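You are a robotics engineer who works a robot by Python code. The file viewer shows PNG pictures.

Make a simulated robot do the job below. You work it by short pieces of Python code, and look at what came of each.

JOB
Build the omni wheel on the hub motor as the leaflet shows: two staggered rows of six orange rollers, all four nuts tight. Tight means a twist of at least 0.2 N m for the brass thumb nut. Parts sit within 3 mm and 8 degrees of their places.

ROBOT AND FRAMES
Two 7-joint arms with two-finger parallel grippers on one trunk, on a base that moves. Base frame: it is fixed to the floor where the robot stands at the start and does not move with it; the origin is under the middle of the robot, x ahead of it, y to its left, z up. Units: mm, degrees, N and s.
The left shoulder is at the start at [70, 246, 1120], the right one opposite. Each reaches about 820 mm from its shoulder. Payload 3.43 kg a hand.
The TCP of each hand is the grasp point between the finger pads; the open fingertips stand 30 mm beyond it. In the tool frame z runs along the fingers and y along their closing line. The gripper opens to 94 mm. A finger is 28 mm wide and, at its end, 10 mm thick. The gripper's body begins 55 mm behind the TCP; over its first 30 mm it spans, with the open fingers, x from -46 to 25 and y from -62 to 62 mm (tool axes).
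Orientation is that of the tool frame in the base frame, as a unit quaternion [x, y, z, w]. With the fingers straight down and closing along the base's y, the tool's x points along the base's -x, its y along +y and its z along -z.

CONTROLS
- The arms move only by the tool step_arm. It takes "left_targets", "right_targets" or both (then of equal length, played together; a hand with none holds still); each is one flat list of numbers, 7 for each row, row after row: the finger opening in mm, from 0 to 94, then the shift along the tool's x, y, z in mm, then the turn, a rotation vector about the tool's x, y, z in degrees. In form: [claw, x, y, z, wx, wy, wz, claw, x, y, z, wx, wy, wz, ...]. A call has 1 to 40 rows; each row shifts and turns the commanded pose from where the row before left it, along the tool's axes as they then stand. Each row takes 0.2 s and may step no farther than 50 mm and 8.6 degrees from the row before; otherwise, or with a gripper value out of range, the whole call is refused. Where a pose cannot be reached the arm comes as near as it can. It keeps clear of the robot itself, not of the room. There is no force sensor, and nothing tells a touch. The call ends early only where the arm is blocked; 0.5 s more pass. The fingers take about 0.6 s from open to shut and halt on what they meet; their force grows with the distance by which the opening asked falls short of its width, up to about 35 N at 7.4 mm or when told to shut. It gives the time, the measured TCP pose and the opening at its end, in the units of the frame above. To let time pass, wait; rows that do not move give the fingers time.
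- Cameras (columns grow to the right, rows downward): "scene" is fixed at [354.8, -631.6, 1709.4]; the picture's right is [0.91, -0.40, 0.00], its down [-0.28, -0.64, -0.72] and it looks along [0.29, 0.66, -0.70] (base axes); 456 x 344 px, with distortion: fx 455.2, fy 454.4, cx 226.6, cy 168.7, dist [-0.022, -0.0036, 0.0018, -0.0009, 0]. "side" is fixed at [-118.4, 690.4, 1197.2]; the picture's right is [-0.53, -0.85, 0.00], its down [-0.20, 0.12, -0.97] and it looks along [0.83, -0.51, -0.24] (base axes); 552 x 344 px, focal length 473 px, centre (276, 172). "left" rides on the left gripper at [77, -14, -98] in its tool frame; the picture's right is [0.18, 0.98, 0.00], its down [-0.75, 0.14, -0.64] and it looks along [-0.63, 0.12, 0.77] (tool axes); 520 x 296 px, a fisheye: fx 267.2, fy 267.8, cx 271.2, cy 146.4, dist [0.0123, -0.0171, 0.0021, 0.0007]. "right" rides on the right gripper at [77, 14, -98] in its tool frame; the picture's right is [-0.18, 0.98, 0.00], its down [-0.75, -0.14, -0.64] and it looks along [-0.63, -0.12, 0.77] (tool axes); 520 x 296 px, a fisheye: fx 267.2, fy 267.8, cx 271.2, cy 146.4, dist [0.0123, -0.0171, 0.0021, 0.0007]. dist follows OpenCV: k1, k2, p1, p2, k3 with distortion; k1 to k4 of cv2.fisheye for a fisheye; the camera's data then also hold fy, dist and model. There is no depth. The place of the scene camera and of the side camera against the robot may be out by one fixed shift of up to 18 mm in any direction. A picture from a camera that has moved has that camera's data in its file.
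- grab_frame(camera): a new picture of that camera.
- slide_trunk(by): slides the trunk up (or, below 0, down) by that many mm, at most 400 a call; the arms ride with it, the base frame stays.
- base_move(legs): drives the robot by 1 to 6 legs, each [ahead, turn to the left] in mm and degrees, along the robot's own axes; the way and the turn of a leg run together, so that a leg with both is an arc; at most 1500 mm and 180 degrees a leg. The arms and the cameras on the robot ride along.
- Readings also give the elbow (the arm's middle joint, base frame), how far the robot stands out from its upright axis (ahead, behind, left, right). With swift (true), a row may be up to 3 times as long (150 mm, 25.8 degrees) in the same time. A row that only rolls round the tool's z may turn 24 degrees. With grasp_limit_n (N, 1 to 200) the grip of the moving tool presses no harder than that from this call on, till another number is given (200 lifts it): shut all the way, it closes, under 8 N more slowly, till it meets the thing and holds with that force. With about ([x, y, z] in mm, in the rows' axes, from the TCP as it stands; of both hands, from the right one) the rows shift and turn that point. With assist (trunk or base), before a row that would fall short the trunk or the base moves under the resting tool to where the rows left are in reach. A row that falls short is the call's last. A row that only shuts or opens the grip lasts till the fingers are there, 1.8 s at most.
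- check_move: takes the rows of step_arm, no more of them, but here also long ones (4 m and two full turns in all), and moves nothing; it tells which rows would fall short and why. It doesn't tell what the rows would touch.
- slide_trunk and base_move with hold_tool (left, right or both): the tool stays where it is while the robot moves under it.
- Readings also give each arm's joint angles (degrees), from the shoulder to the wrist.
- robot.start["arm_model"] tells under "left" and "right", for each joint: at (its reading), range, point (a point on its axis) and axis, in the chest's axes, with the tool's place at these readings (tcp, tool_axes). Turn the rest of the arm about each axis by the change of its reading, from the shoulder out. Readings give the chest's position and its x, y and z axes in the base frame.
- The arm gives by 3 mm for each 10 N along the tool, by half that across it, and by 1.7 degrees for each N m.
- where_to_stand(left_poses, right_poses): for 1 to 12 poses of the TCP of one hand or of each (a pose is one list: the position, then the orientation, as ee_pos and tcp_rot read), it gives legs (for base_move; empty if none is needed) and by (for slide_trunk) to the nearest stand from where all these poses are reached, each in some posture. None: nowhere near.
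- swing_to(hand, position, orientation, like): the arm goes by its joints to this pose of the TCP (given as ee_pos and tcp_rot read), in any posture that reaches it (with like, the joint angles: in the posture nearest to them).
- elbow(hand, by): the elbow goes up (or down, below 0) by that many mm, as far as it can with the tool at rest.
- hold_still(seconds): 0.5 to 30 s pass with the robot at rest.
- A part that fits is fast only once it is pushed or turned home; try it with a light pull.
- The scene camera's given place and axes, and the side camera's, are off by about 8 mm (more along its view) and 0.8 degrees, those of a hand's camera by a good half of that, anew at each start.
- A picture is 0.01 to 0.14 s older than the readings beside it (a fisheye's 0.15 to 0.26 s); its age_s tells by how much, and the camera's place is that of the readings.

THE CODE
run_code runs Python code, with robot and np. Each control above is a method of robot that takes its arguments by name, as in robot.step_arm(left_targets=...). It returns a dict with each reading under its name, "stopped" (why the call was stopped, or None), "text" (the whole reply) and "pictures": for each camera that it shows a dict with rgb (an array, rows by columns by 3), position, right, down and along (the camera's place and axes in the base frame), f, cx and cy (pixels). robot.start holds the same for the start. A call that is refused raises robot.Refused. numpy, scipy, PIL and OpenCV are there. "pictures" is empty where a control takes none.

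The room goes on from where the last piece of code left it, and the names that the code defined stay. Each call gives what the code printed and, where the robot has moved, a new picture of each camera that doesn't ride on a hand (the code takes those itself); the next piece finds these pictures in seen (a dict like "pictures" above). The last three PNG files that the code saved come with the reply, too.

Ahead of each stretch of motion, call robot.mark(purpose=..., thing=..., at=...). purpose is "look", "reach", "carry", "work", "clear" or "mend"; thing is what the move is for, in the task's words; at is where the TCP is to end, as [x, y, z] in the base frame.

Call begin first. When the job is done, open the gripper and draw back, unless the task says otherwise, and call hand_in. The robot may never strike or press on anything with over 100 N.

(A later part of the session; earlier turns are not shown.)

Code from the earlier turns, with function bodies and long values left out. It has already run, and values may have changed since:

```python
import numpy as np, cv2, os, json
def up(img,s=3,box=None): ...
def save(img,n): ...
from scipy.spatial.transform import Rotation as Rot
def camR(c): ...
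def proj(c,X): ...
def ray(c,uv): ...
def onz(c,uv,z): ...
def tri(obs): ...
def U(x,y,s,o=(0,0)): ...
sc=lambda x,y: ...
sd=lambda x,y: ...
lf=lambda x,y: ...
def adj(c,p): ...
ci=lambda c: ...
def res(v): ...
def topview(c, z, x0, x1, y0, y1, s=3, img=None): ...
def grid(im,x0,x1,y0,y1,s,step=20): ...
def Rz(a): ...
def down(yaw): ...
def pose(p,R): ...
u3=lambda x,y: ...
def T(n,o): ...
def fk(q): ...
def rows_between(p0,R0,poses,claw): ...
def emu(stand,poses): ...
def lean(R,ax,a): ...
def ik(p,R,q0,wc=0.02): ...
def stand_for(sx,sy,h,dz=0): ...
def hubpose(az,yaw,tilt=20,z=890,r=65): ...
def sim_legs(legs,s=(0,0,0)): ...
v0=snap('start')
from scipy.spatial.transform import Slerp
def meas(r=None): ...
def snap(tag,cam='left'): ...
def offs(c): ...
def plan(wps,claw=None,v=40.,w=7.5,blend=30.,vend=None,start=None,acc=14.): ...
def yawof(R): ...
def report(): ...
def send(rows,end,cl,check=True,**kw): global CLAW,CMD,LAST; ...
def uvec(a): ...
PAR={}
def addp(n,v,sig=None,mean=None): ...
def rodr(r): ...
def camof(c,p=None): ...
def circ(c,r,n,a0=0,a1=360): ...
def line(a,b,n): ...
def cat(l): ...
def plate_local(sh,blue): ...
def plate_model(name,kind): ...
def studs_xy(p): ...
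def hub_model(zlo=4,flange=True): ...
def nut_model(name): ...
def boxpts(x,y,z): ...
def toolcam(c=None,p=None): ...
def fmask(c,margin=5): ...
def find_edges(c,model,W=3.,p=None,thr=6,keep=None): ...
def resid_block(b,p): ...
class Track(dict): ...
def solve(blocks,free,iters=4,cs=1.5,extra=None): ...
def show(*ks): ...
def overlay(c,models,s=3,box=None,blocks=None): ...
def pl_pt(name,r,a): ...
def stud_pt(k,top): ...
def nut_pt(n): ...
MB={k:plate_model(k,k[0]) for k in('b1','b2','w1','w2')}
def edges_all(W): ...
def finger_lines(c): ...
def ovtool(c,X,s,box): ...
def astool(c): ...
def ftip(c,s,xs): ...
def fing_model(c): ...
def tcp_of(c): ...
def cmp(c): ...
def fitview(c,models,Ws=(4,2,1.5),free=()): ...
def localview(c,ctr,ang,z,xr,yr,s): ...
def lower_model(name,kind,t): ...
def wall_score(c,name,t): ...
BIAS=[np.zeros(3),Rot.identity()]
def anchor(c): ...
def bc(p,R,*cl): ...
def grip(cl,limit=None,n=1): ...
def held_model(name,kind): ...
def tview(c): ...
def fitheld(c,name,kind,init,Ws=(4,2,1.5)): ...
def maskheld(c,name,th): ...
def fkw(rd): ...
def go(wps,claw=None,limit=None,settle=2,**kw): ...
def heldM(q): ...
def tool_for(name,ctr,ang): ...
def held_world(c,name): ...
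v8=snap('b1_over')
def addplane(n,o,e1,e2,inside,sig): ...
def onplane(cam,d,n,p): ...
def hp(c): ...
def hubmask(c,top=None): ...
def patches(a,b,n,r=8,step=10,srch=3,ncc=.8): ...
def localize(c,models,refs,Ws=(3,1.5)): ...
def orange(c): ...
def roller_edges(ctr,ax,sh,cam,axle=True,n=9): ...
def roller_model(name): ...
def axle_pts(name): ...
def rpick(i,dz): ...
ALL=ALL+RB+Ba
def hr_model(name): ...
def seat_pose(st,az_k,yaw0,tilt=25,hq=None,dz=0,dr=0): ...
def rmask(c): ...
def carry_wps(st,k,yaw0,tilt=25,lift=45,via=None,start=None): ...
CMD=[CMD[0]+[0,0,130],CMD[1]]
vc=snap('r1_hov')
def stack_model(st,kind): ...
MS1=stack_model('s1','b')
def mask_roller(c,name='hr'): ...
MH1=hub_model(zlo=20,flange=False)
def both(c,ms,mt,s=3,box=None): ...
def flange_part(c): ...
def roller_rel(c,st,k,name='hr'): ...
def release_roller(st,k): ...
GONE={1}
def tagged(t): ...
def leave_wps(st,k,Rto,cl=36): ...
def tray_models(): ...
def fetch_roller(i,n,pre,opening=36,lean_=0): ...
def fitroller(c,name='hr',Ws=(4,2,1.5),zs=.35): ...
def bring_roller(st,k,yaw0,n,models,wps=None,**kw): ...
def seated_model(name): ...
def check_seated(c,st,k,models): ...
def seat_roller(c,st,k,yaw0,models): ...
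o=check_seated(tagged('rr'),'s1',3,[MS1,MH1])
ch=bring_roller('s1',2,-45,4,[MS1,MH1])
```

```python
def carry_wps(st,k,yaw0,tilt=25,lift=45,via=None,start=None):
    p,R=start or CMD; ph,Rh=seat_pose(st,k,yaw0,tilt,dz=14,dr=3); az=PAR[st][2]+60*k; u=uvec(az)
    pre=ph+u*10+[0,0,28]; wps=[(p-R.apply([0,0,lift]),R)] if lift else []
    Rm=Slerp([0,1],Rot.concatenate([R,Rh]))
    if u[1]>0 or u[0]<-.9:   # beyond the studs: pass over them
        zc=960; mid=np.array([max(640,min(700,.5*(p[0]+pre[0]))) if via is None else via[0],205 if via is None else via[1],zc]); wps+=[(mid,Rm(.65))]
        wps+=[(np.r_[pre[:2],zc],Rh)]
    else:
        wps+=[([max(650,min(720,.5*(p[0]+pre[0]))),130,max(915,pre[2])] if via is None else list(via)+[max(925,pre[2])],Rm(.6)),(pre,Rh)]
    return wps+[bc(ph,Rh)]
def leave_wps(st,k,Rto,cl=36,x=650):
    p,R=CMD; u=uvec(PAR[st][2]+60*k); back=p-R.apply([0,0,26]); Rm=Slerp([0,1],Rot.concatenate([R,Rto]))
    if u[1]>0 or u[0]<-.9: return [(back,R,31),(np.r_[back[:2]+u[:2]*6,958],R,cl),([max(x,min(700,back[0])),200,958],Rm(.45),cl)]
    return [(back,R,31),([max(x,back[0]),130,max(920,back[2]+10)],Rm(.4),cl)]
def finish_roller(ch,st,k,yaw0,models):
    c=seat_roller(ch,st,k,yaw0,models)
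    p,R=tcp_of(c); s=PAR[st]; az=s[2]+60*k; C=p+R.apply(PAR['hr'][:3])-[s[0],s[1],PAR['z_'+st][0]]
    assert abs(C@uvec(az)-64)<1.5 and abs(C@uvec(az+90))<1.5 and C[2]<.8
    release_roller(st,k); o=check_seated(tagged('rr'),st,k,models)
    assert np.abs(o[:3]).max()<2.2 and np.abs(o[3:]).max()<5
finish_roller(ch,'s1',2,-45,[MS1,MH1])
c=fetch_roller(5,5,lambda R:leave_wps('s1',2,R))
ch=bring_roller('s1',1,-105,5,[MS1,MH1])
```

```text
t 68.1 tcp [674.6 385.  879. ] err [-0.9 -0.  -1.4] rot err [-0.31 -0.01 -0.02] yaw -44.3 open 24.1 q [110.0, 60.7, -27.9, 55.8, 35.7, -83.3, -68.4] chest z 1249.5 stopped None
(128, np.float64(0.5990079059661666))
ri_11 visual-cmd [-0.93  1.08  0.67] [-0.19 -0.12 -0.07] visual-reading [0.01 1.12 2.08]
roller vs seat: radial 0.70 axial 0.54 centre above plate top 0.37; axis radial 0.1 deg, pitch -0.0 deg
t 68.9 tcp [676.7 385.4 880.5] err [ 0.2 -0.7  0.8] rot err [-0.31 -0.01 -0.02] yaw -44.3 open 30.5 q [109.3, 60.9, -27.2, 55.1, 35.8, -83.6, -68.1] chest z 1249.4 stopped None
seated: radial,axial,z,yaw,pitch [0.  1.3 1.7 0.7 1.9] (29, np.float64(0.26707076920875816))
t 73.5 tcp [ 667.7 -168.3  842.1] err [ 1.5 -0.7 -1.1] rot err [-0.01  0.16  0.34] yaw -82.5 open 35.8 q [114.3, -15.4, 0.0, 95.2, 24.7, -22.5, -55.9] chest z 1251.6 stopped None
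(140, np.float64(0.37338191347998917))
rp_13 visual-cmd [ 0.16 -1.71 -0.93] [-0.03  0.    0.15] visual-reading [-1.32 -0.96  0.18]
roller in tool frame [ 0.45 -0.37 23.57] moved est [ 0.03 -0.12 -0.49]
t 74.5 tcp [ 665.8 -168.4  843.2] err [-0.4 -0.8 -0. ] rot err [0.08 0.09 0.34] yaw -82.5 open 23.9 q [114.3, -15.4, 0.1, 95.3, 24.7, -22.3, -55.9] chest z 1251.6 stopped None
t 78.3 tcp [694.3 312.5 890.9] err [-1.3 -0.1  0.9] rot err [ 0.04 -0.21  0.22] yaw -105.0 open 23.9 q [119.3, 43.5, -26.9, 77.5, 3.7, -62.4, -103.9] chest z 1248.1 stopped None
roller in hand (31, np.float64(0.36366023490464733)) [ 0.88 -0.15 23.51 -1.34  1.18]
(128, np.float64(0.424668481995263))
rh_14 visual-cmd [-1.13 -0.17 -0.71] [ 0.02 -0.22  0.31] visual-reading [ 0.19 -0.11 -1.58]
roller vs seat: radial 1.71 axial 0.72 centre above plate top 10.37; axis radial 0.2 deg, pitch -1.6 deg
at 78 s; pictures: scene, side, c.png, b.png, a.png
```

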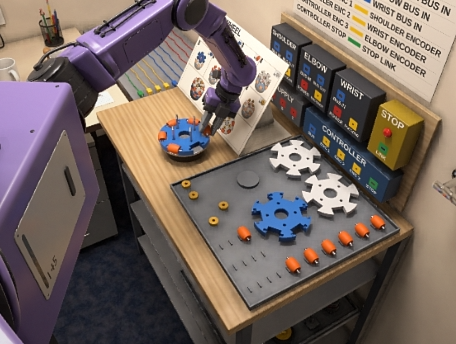

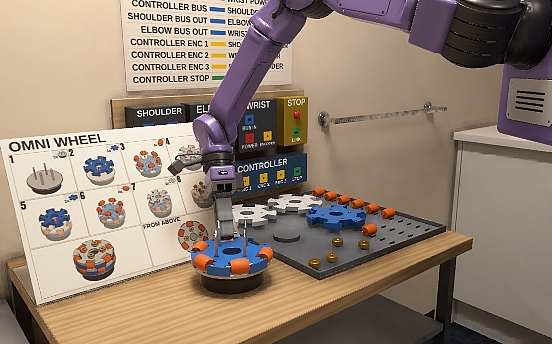

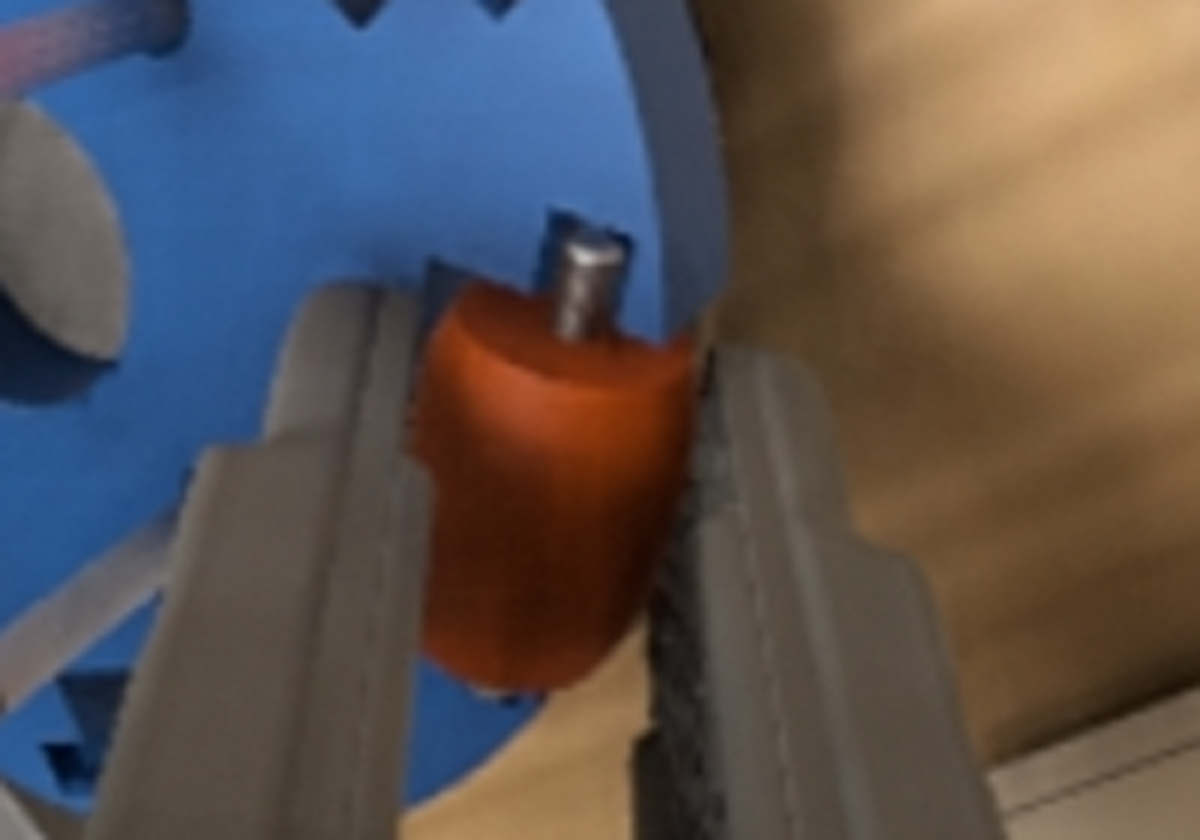

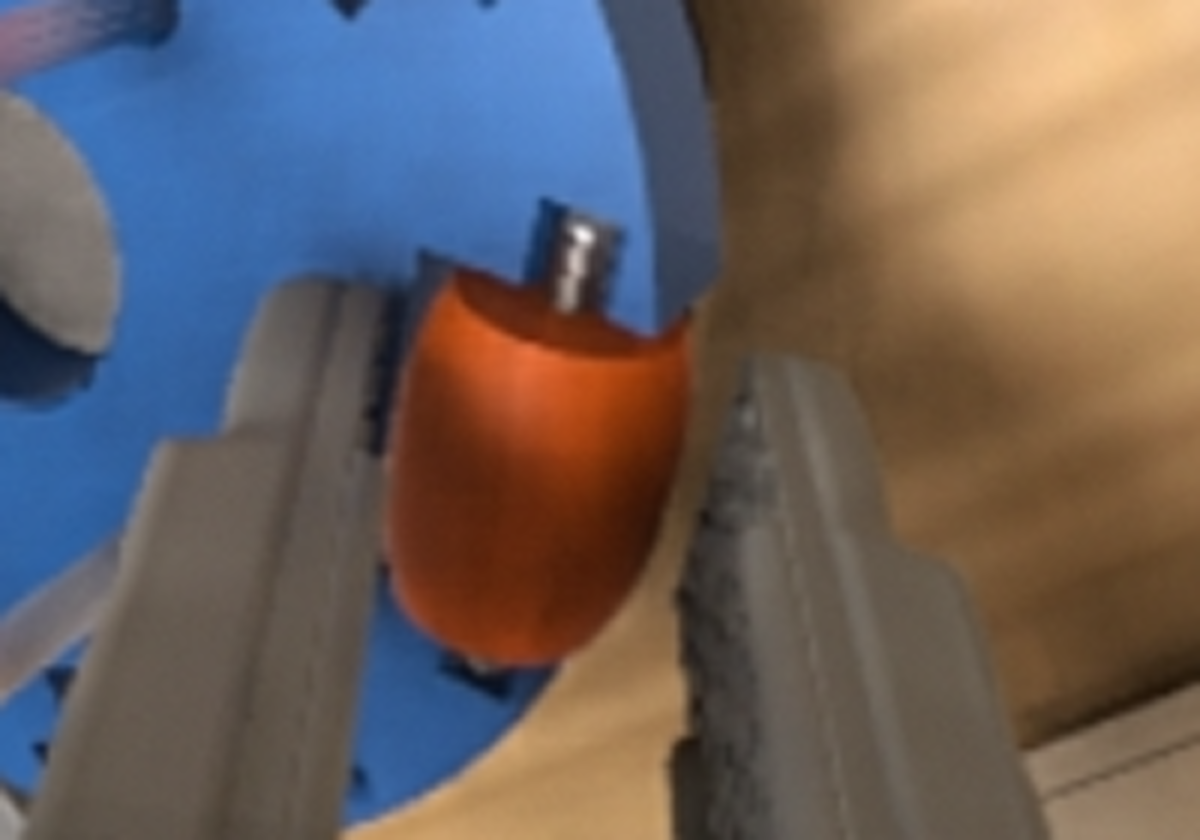

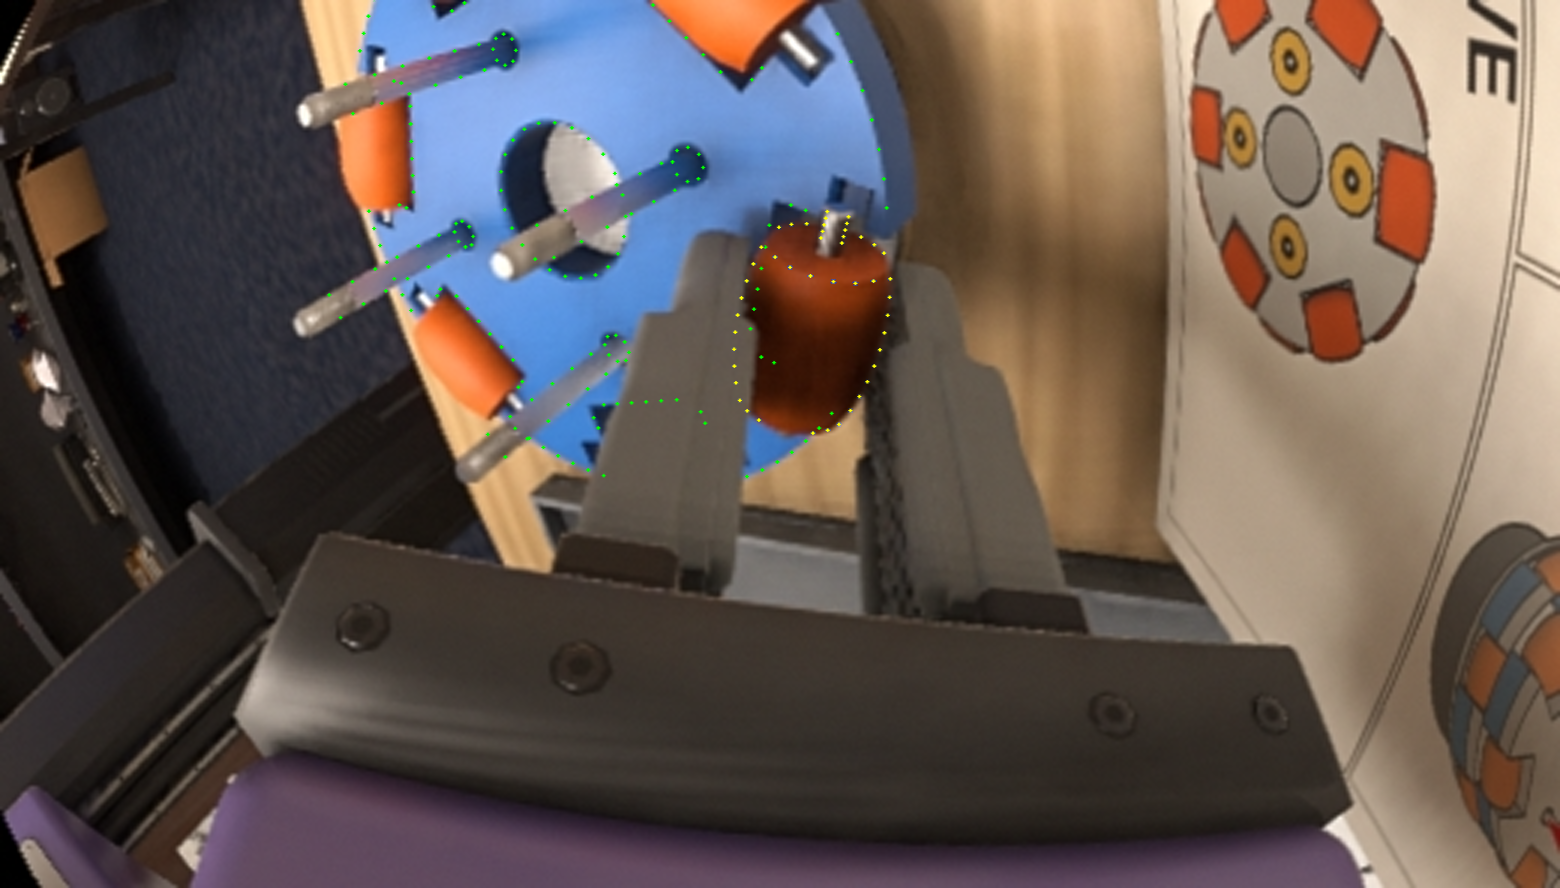

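```python
def finish_roller(ch,st,k,yaw0,models):
    c=seat_roller(ch,st,k,yaw0,models)
    p,R=tcp_of(c); s=PAR[st]; az=s[2]+60*k; C=p+R.apply(PAR['hr'][:3])-[s[0],s[1],PAR['z_'+st][0]]
    assert abs(C@uvec(az)-64)<1.5 and abs(C@uvec(az+90))<1.6 and C[2]<1.4
    release_roller(st,k); o=check_seated(tagged('rr'),st,k,models)
    assert np.abs(o[:3]).max()<2.2 and np.abs(o[3:]).max()<5
finish_roller(ch,'s1',1,-105,[MS1,MH1])
c=fetch_roller(6,6,lambda R:leave_wps('s1',1,R))
ch=bring_roller('s1',0,14,6,[MS1,MH1])
```

```text
t 79.4 tcp [693.  312.6 879.9] err [-0.8  0.6  0.1] rot err [-0.34  0.27  0.37] yaw -104.7 open 23.9 q [116.8, 43.5, -25.5, 76.6, 3.5, -61.6, -103.4] chest z 1248.1 stopped None
(136, np.float64(0.37322498762938205))
ri_15 visual-cmd [-0.95 -0.93  0.28] [-0.31  0.11  0.25] visual-reading [-0.18 -1.58  0.23]
roller vs seat: radial 0.29 axial -0.83 centre above plate top 1.26; axis radial 0.1 deg, pitch -0.4 deg
t 80.4 tcp [694.6 311.8 879.2] err [-0.6  0.2  0. ] rot err [-0.26  0.16  0.43] yaw -104.6 open 30.7 q [116.6, 43.4, -25.3, 76.4, 3.5, -61.7, -103.2] chest z 1248.1 stopped None
seated: radial,axial,z,yaw,pitch [0.6 0.2 0.5 0.6 1.5] (30, np.float64(0.24856615280970487))
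t 84.0 tcp [ 718.2 -161.9  843.7] err [ 0.4 -0.4  0.5] rot err [-0.1   0.24  0.4 ] yaw -82.3 open 35.9 q [110.6, -10.4, -2.1, 85.3, 20.9, -29.9, -52.8] chest z 1248.4 stopped None
(147, np.float64(0.3944500745126819))
rp_17 visual-cmd [-0.12 -1.08  1.16] [-0.25  0.23  0.37] visual-reading [-0.56 -0.7   0.67]
roller in tool frame [-0.02 -0.   25.66] moved est [ 0.08 -0.01 -0.62]
t 84.7 tcp [ 718.2 -161.6  843.4] err [ 0.4 -0.1  0.2] rot err [-0.01  0.16 -0.17] yaw -82.9 open 24.3 q [110.6, -10.4, -2.1, 85.3, 20.7, -29.8, -53.2] chest z 1248.4 stopped None
t 89.2 tcp [640.  257.  891.7] err [-1.2 -1.  -0.2] rot err [0.02 0.19 0.4 ] yaw 15.0 open 24.2 q [113.1, 5.6, -39.1, 113.8, 43.8, -17.3, -19.4] chest z 1248.5 stopped None
roller in hand (36, np.float64(0.23498389350614043)) [-0.32  0.11 25.35 -0.79 -0.26]
(114, np.float64(0.5563311927219262))
rh_18 visual-cmd [-1.6  -0.66 -0.42] [-0.03  0.01  0.42] visual-reading [-0.36  0.34 -0.19]
roller vs seat: radial 2.49 axial -1.30 centre above plate top 10.90; axis radial 0.3 deg, pitch -0.8 deg
at 89 s; pictures: scene, side, c.png, b.png, a.png
```

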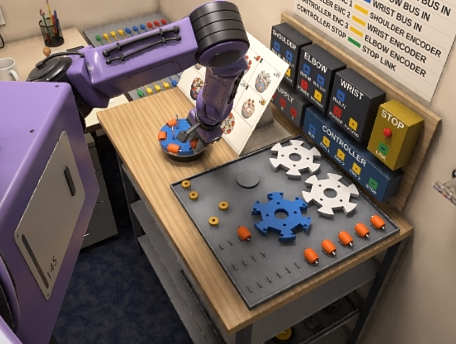

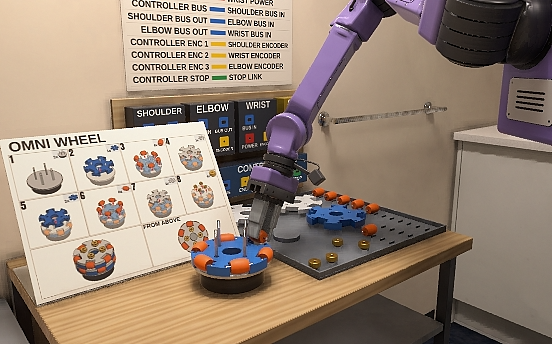

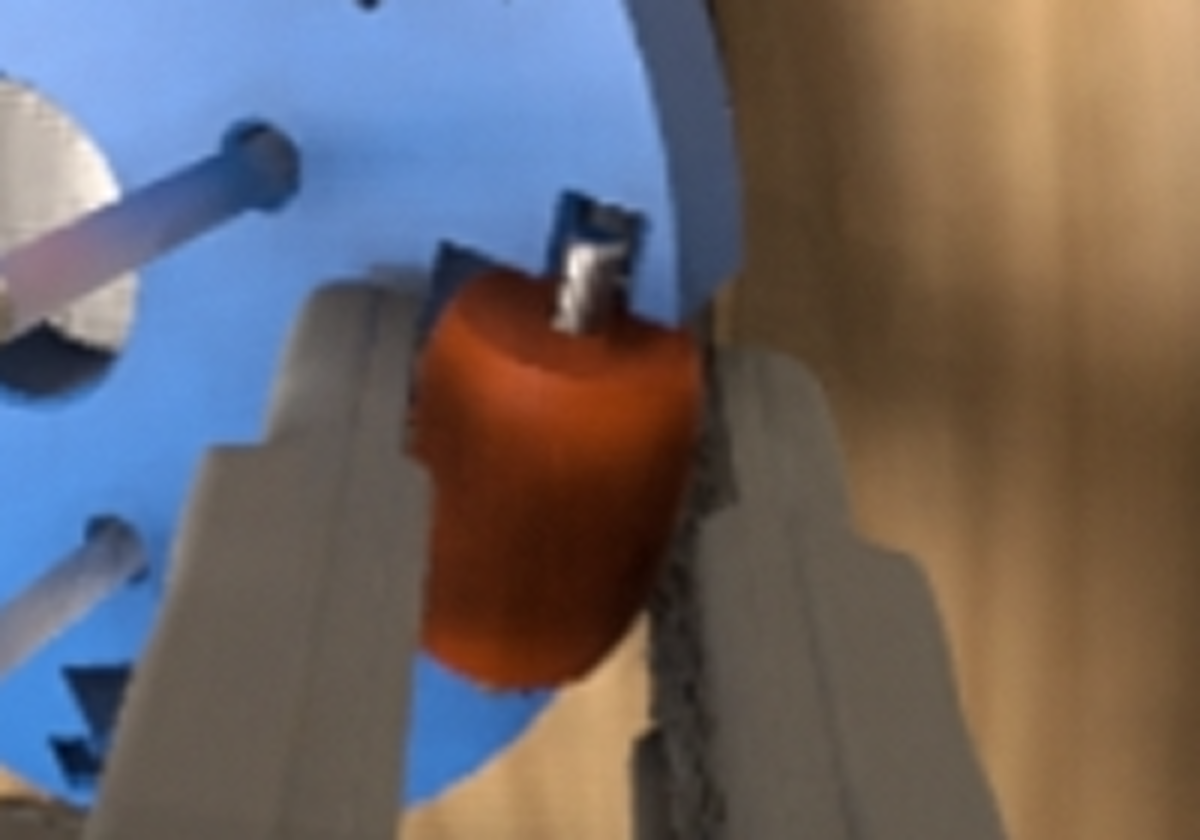

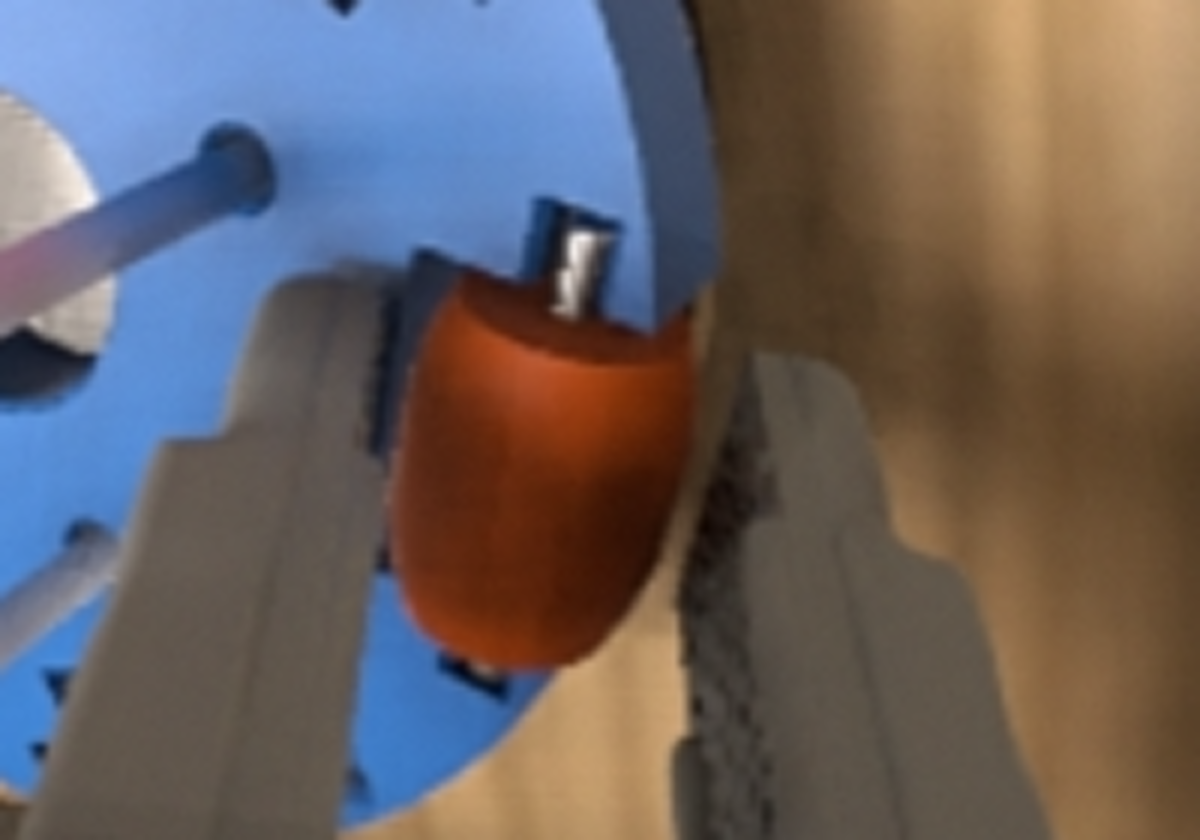

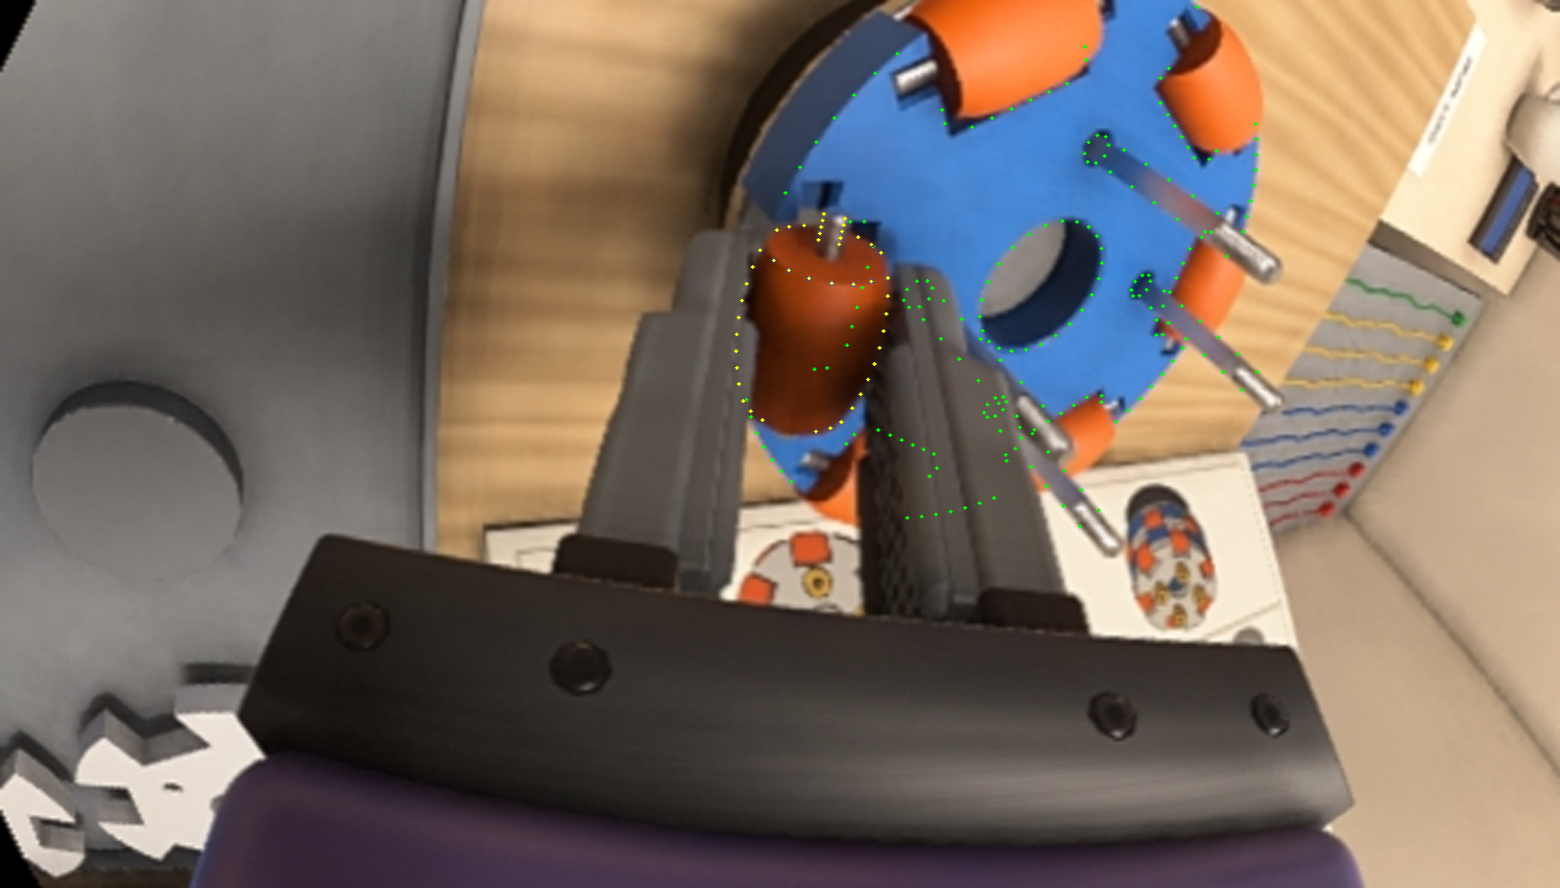

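```python
finish_roller(ch,'s1',0,14,[MS1,MH1])
def plate_grasp(name,ang,rc,flip=False):
    q=PAR[name]; a=q[2]+ang; return np.array([q[0],q[1],0])+rc*uvec(a),down(a-90)
zw=PAR['z_w'][0]; g,Rg=plate_grasp('w1',210,43.0); print(g,yawof(Rg))
BIAS[0]=np.array([-.5,-.8,.5]); BIAS[1]=Rot.identity()
robot.mark(purpose='reach',thing='first white plate',at=[g[0],g[1],zw+20.5])
p,R=CMD; back=p-R.apply([0,0,28])
go([(back,R,31),([735,140,925],down(55),60),bc(g+[0,0,zw+80],Rg,76),bc(g+[0,0,zw+42],Rg,76)],v=45,vend=5,blend=20,acc=12)
cw=tagged('w1pre'); B,s=fitview(cw,[MB['w1']],Ws=(4,2,1.5)); print(s); cmp(cw)
save(overlay(cw,[MB['w1']]),'a.png')
```

```text
t 90.3 tcp [640.4 260.  880.4] err [-1.6 -0.8  0.8] rot err [-0.02 -0.29  0.17] yaw 14.4 open 24.2 q [111.3, 7.1, -38.1, 112.3, 43.4, -15.8, -20.1] chest z 1248.5 stopped None
(117, np.float64(0.5127728687775821))
ri_19 visual-cmd [-2.14 -0.94  0.43] [ 0.03 -0.36  0.25] visual-reading [-0.55 -0.18 -0.38]
roller vs seat: radial 0.15 axial -0.41 centre above plate top -0.59; axis radial -0.2 deg, pitch -0.4 deg
t 91.3 tcp [640.5 258.  877.9] err [-1.8 -1.4 -1. ] rot err [0.28 0.2  0.27] yaw 14.3 open 30.8 q [110.6, 6.3, -38.2, 111.9, 43.6, -16.7, -19.0] chest z 1248.5 stopped None
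seated: radial,axial,z,yaw,pitch [ 0.8 -0.6  0.3 -0.9 -1.8] (28, np.float64(0.41579313036812915))
[850.39757363 155.07152184   0.        ] 87.93895402809764
t 94.9 tcp [850.6 155.6 867.5] err [-0.3 -0.3 -0.9] rot err [-0.16  0.16  0.28] yaw 88.2 open 75.6 q [99.0, 13.6, -36.8, 65.2, 64.6, -55.7, 69.6] chest z 1249.8 stopped None
(113, np.float64(0.4388424143205853))
w1pre_21 visual-cmd [-1.36 -1.23 -0.43] [-0.3   0.16  0.25] visual-reading [-1.07 -0.96  0.44]
at 95 s; pictures: scene, side, c.png, b.png, a.png
```

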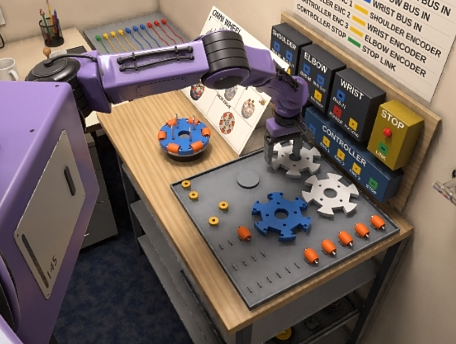

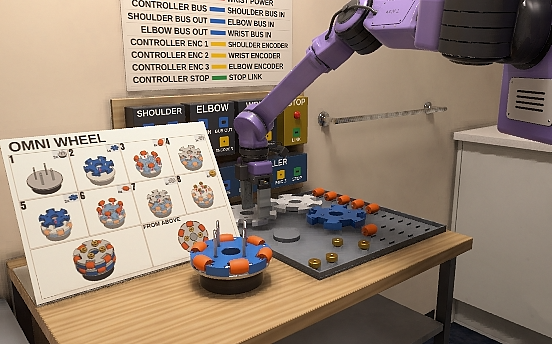

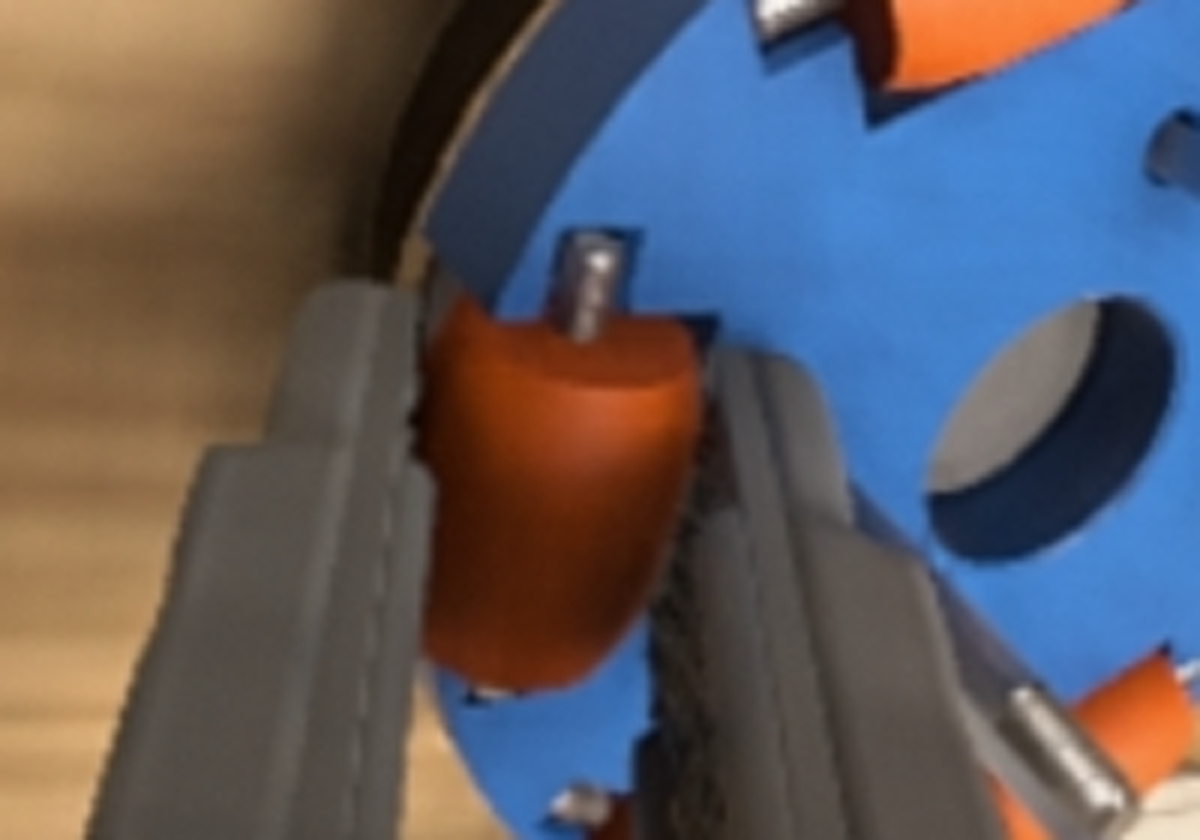

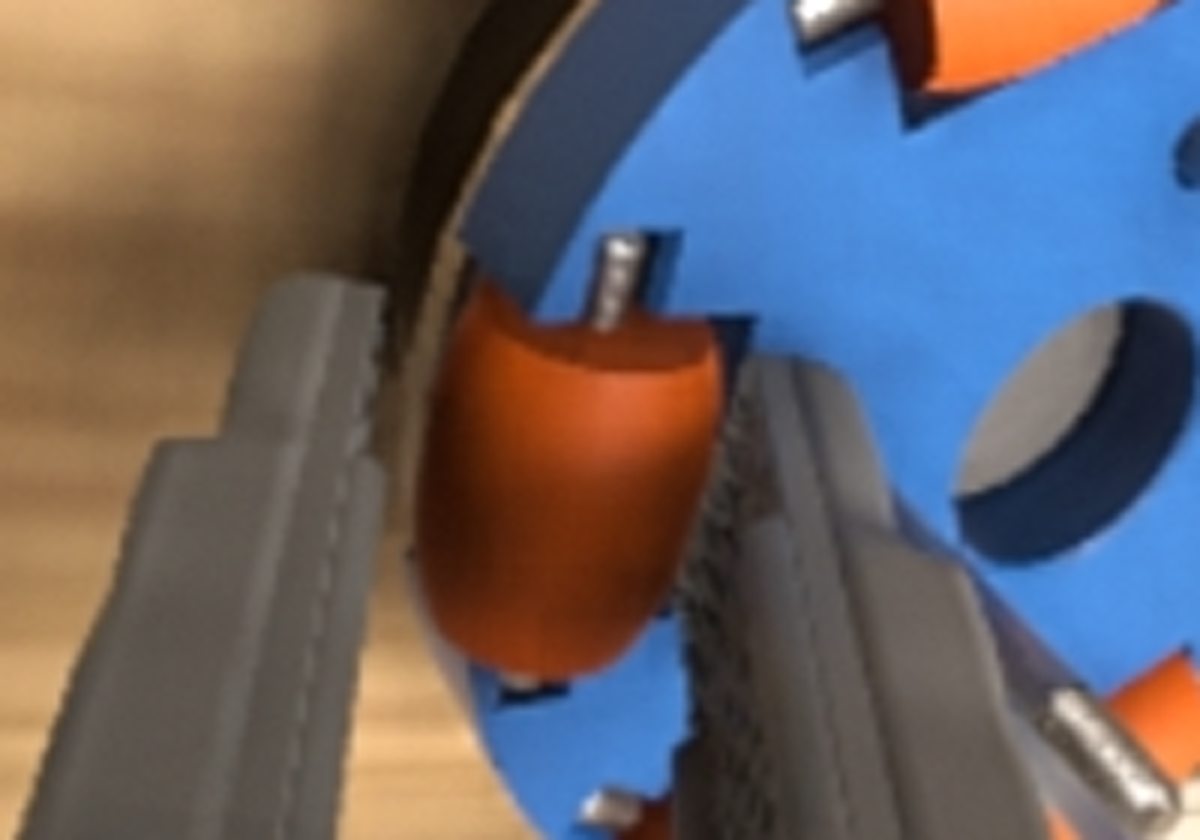

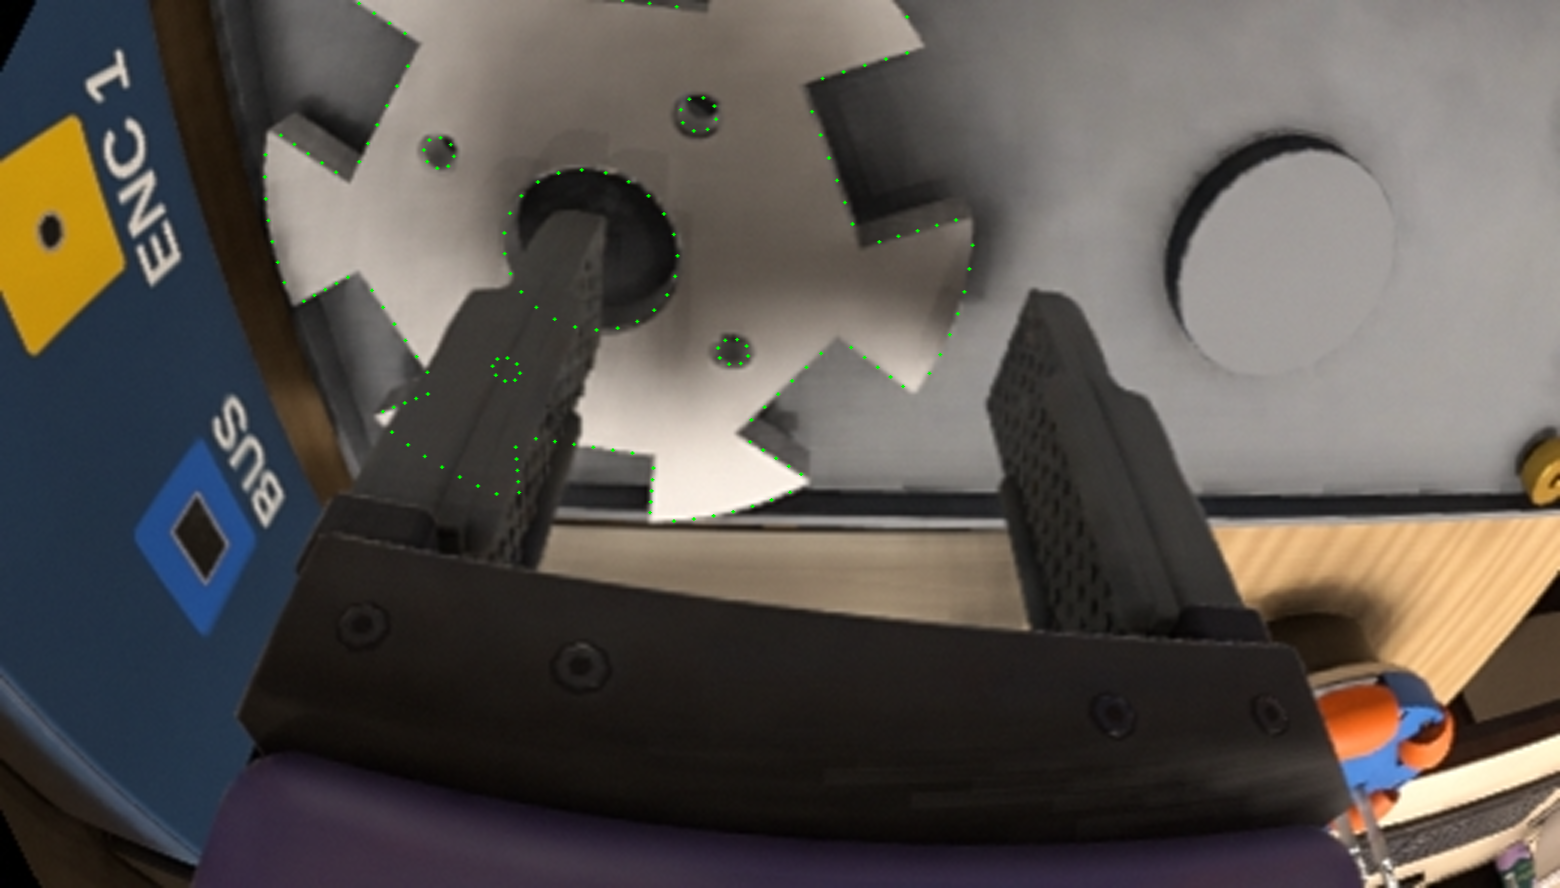

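```python
s_=robot.grab_frame(camera='scene')['pictures']['scene']; d_=robot.grab_frame(camera='side')['pictures']['side']; s_=dict(s_,tag='s'); d_=dict(d_,tag='d')
def row_models(st):
    def mk(k):
        def f(p,cam):
            s=p[st]; az=s[2]+60*k; return roller_edges(np.array([s[0],s[1],p['z_'+st][0]-2.3])+64.3*uvec(az),uvec(az+90),p['sh_r'],cam)
        return f
    return [mk(k) for k in range(6)]
RW1=row_models('s1')
save(np.hstack([overlay(s_,RW1,12,(152,108,218,168)),overlay(d_,RW1,9,(183,213,281,293))]),'b.png')
ALL=ALL+B
print(solve(ALL,['sh_w','z_w','w1','w2','v_'+cw['tag']],3)); show('sh_w','z_w','w1'); cmp(cw)
anchor(cw); zw=PAR['z_w'][0]; g,Rg=plate_grasp('w1',210,43.0)
go([bc(g+[0,0,zw+34],Rg),bc(g+[0,0,zw+20.6],Rg)],v=8,blend=3,vend=2,settle=0)
grip(45)
cg=tagged('w1grip'); HBw=fitheld(cg,'h_w1','w',[0,-43,20.6,0,0,-120+0.]); 
save(overlay(astool(cg),[held_model('h_w1','w')]),'a.png')
```

```text
(5545, np.float64(0.22229146607624015))
sh_w [74.55 50.17 16.91 17.76 36.08  3.32] +- [0.04 0.04 0.03 0.05 0.06 0.04]
z_w [826.87] +- [0.04]
w1 [893.38 153.53 -32.06] +- [0.06 0.05 0.05]
w1pre_21 visual-cmd [-1.38 -1.27 -0.42] [-0.29  0.16  0.26] visual-reading [-1.08 -1.    0.45]
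t 96.1 tcp [851.4 157.1 847.7] err [-0.4  0.8 -0.2] rot err [-0.13 -0.    0.05] yaw 87.7 open 75.6 q [95.9, 13.8, -36.8, 62.6, 65.8, -55.2, 69.3] chest z 1245.0 stopped None
t 96.6 tcp [850.5 157.3 847.6] err [-1.3  1.  -0.3] rot err [-0.13 -0.    0.05] yaw 87.7 open 61.2 q [95.9, 13.8, -36.8, 62.8, 65.8, -55.1, 69.2] chest z 1245.0 stopped None
held (103, np.float64(0.3342842293561318))
h_w1 [   0.71  -43.56   20.68    0.11    0.08 -120.19] +- [0.07 0.05 0.11 0.1  0.11 0.05]
at 97 s; pictures: scene, side, b.png, a.png
```

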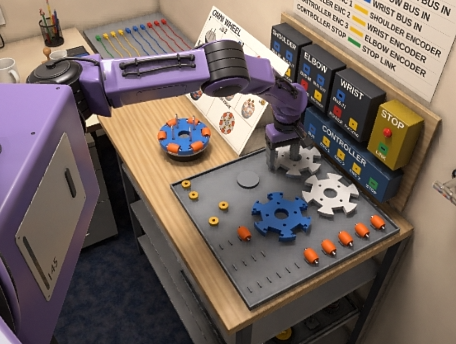

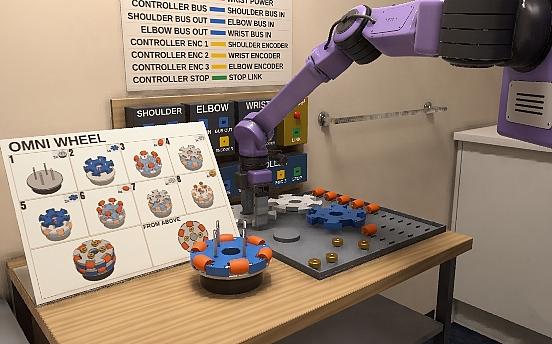

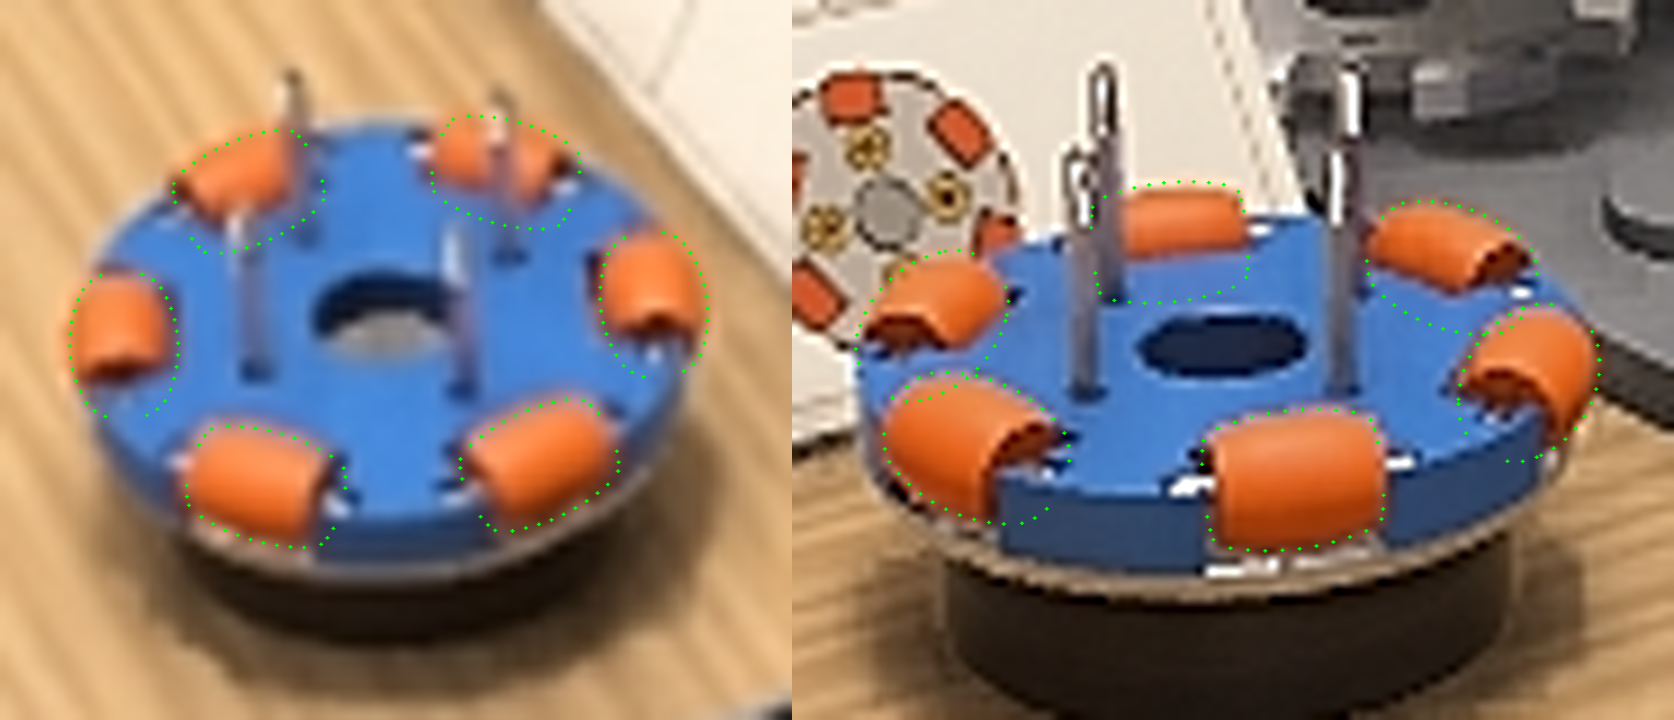

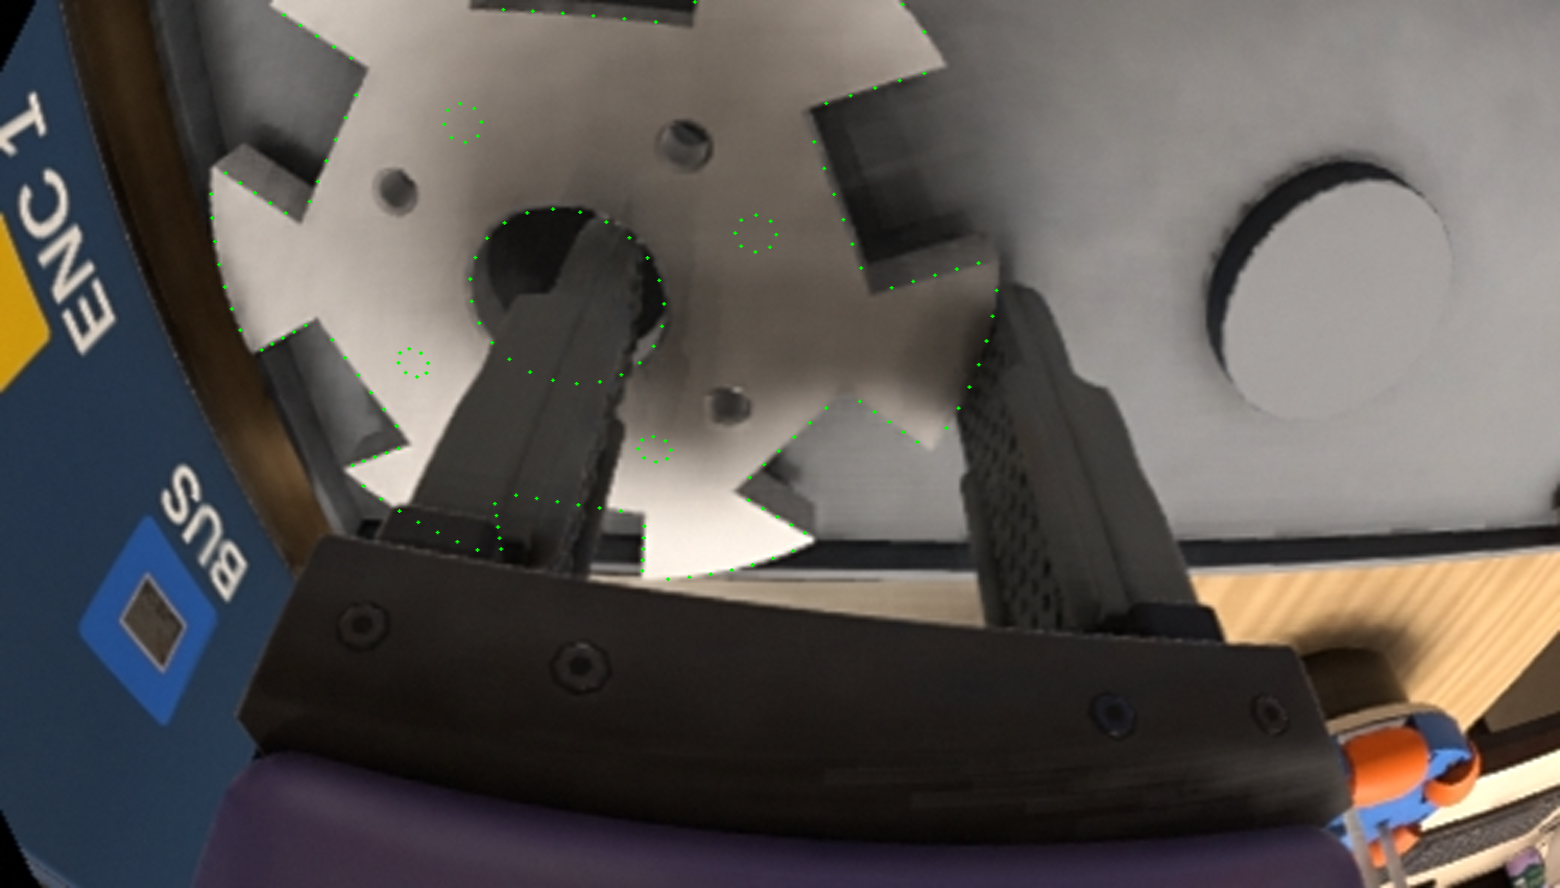

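```python
HBw=fitheld(cg,'h_w1','w',[0,-43,20.6,0,0,120.]); GONE.add('w1')
h=PAR['hub']; top=h[3]+67; s1=PAR['s1']
ctr=.5*(h[:2]+s1[:2]); 
pt,Rt=tool_for('h_w1',[ctr[0],ctr[1],top+10.6+6],h[2]-90); print(pt,yawof(Rt))
robot.mark(purpose='carry',thing='first white plate',at=[pt[0],pt[1],PAR['z_s1'][0]+10.6+20.6])
BIAS[0]=np.array([-.5,-.8,.5]); BIAS[1]=Rot.identity()
p,R=CMD
go([(p+[0,0,50],R),([815,140,945],down(84)),([700,150,950],down(68)),bc(pt,Rt)],v=38,vend=5,blend=25,acc=10)
co=tagged('w1over'); HBw=fitheld(co,'h_w1','w',PAR['h_w1']); maskheld(co,'h_w1',10.6); co['top']=30
Bo=localize(co,[MB['w2'],MB['b2'],MS1],[v0,v8,vc]); print(held_world(co,'h_w1'),h,s1)
save(both(co,[MB['w2'],MB['b2'],MS1]+RW1,[held_model('h_w1','w')]),'a.png')
```

```text
held (112, np.float64(0.3309836584793668))
h_w1 [  0.76 -43.51  20.68   0.14   0.03 119.81] +- [0.07 0.05 0.11 0.1  0.11 0.05]
[591.59522061 363.91674336 945.38324155] 44.300412682405735
t 100.7 tcp [592.5 364.2 943.5] err [ 0.4 -0.5 -1.4] rot err [0.26 0.2  0.37] yaw 44.7 open 61.2 q [141.2, 34.6, -63.6, 110.6, 53.6, -35.5, -28.5] chest z 1244.3 stopped None
held (61, np.float64(0.8562849567798061))
h_w1 [  1.23 -43.36  20.61   0.79   0.71 119.53] +- [0.11 0.07 0.18 0.16 0.19 0.08]
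loc (8, np.float64(1.1353476305891912)) 139 [0.32 0.26 0.29 0.07 0.07 0.03]
w1over_23 visual-cmd [-0.26 -0.98 -1.33] [0.11 0.21 0.34] visual-reading [-0.67 -0.47  0.05]
(array([621.32546518, 332.09914818, 922.66417901]), np.float64(-74.88879978250618), array([0.00409755, 0.0145023 , 0.99988644])) [621.31747628 332.08668657  14.48827275 840.99548077] [621.50636939 332.50169792 -75.30119679]
at 101 s; pictures: scene, side, a.png
```

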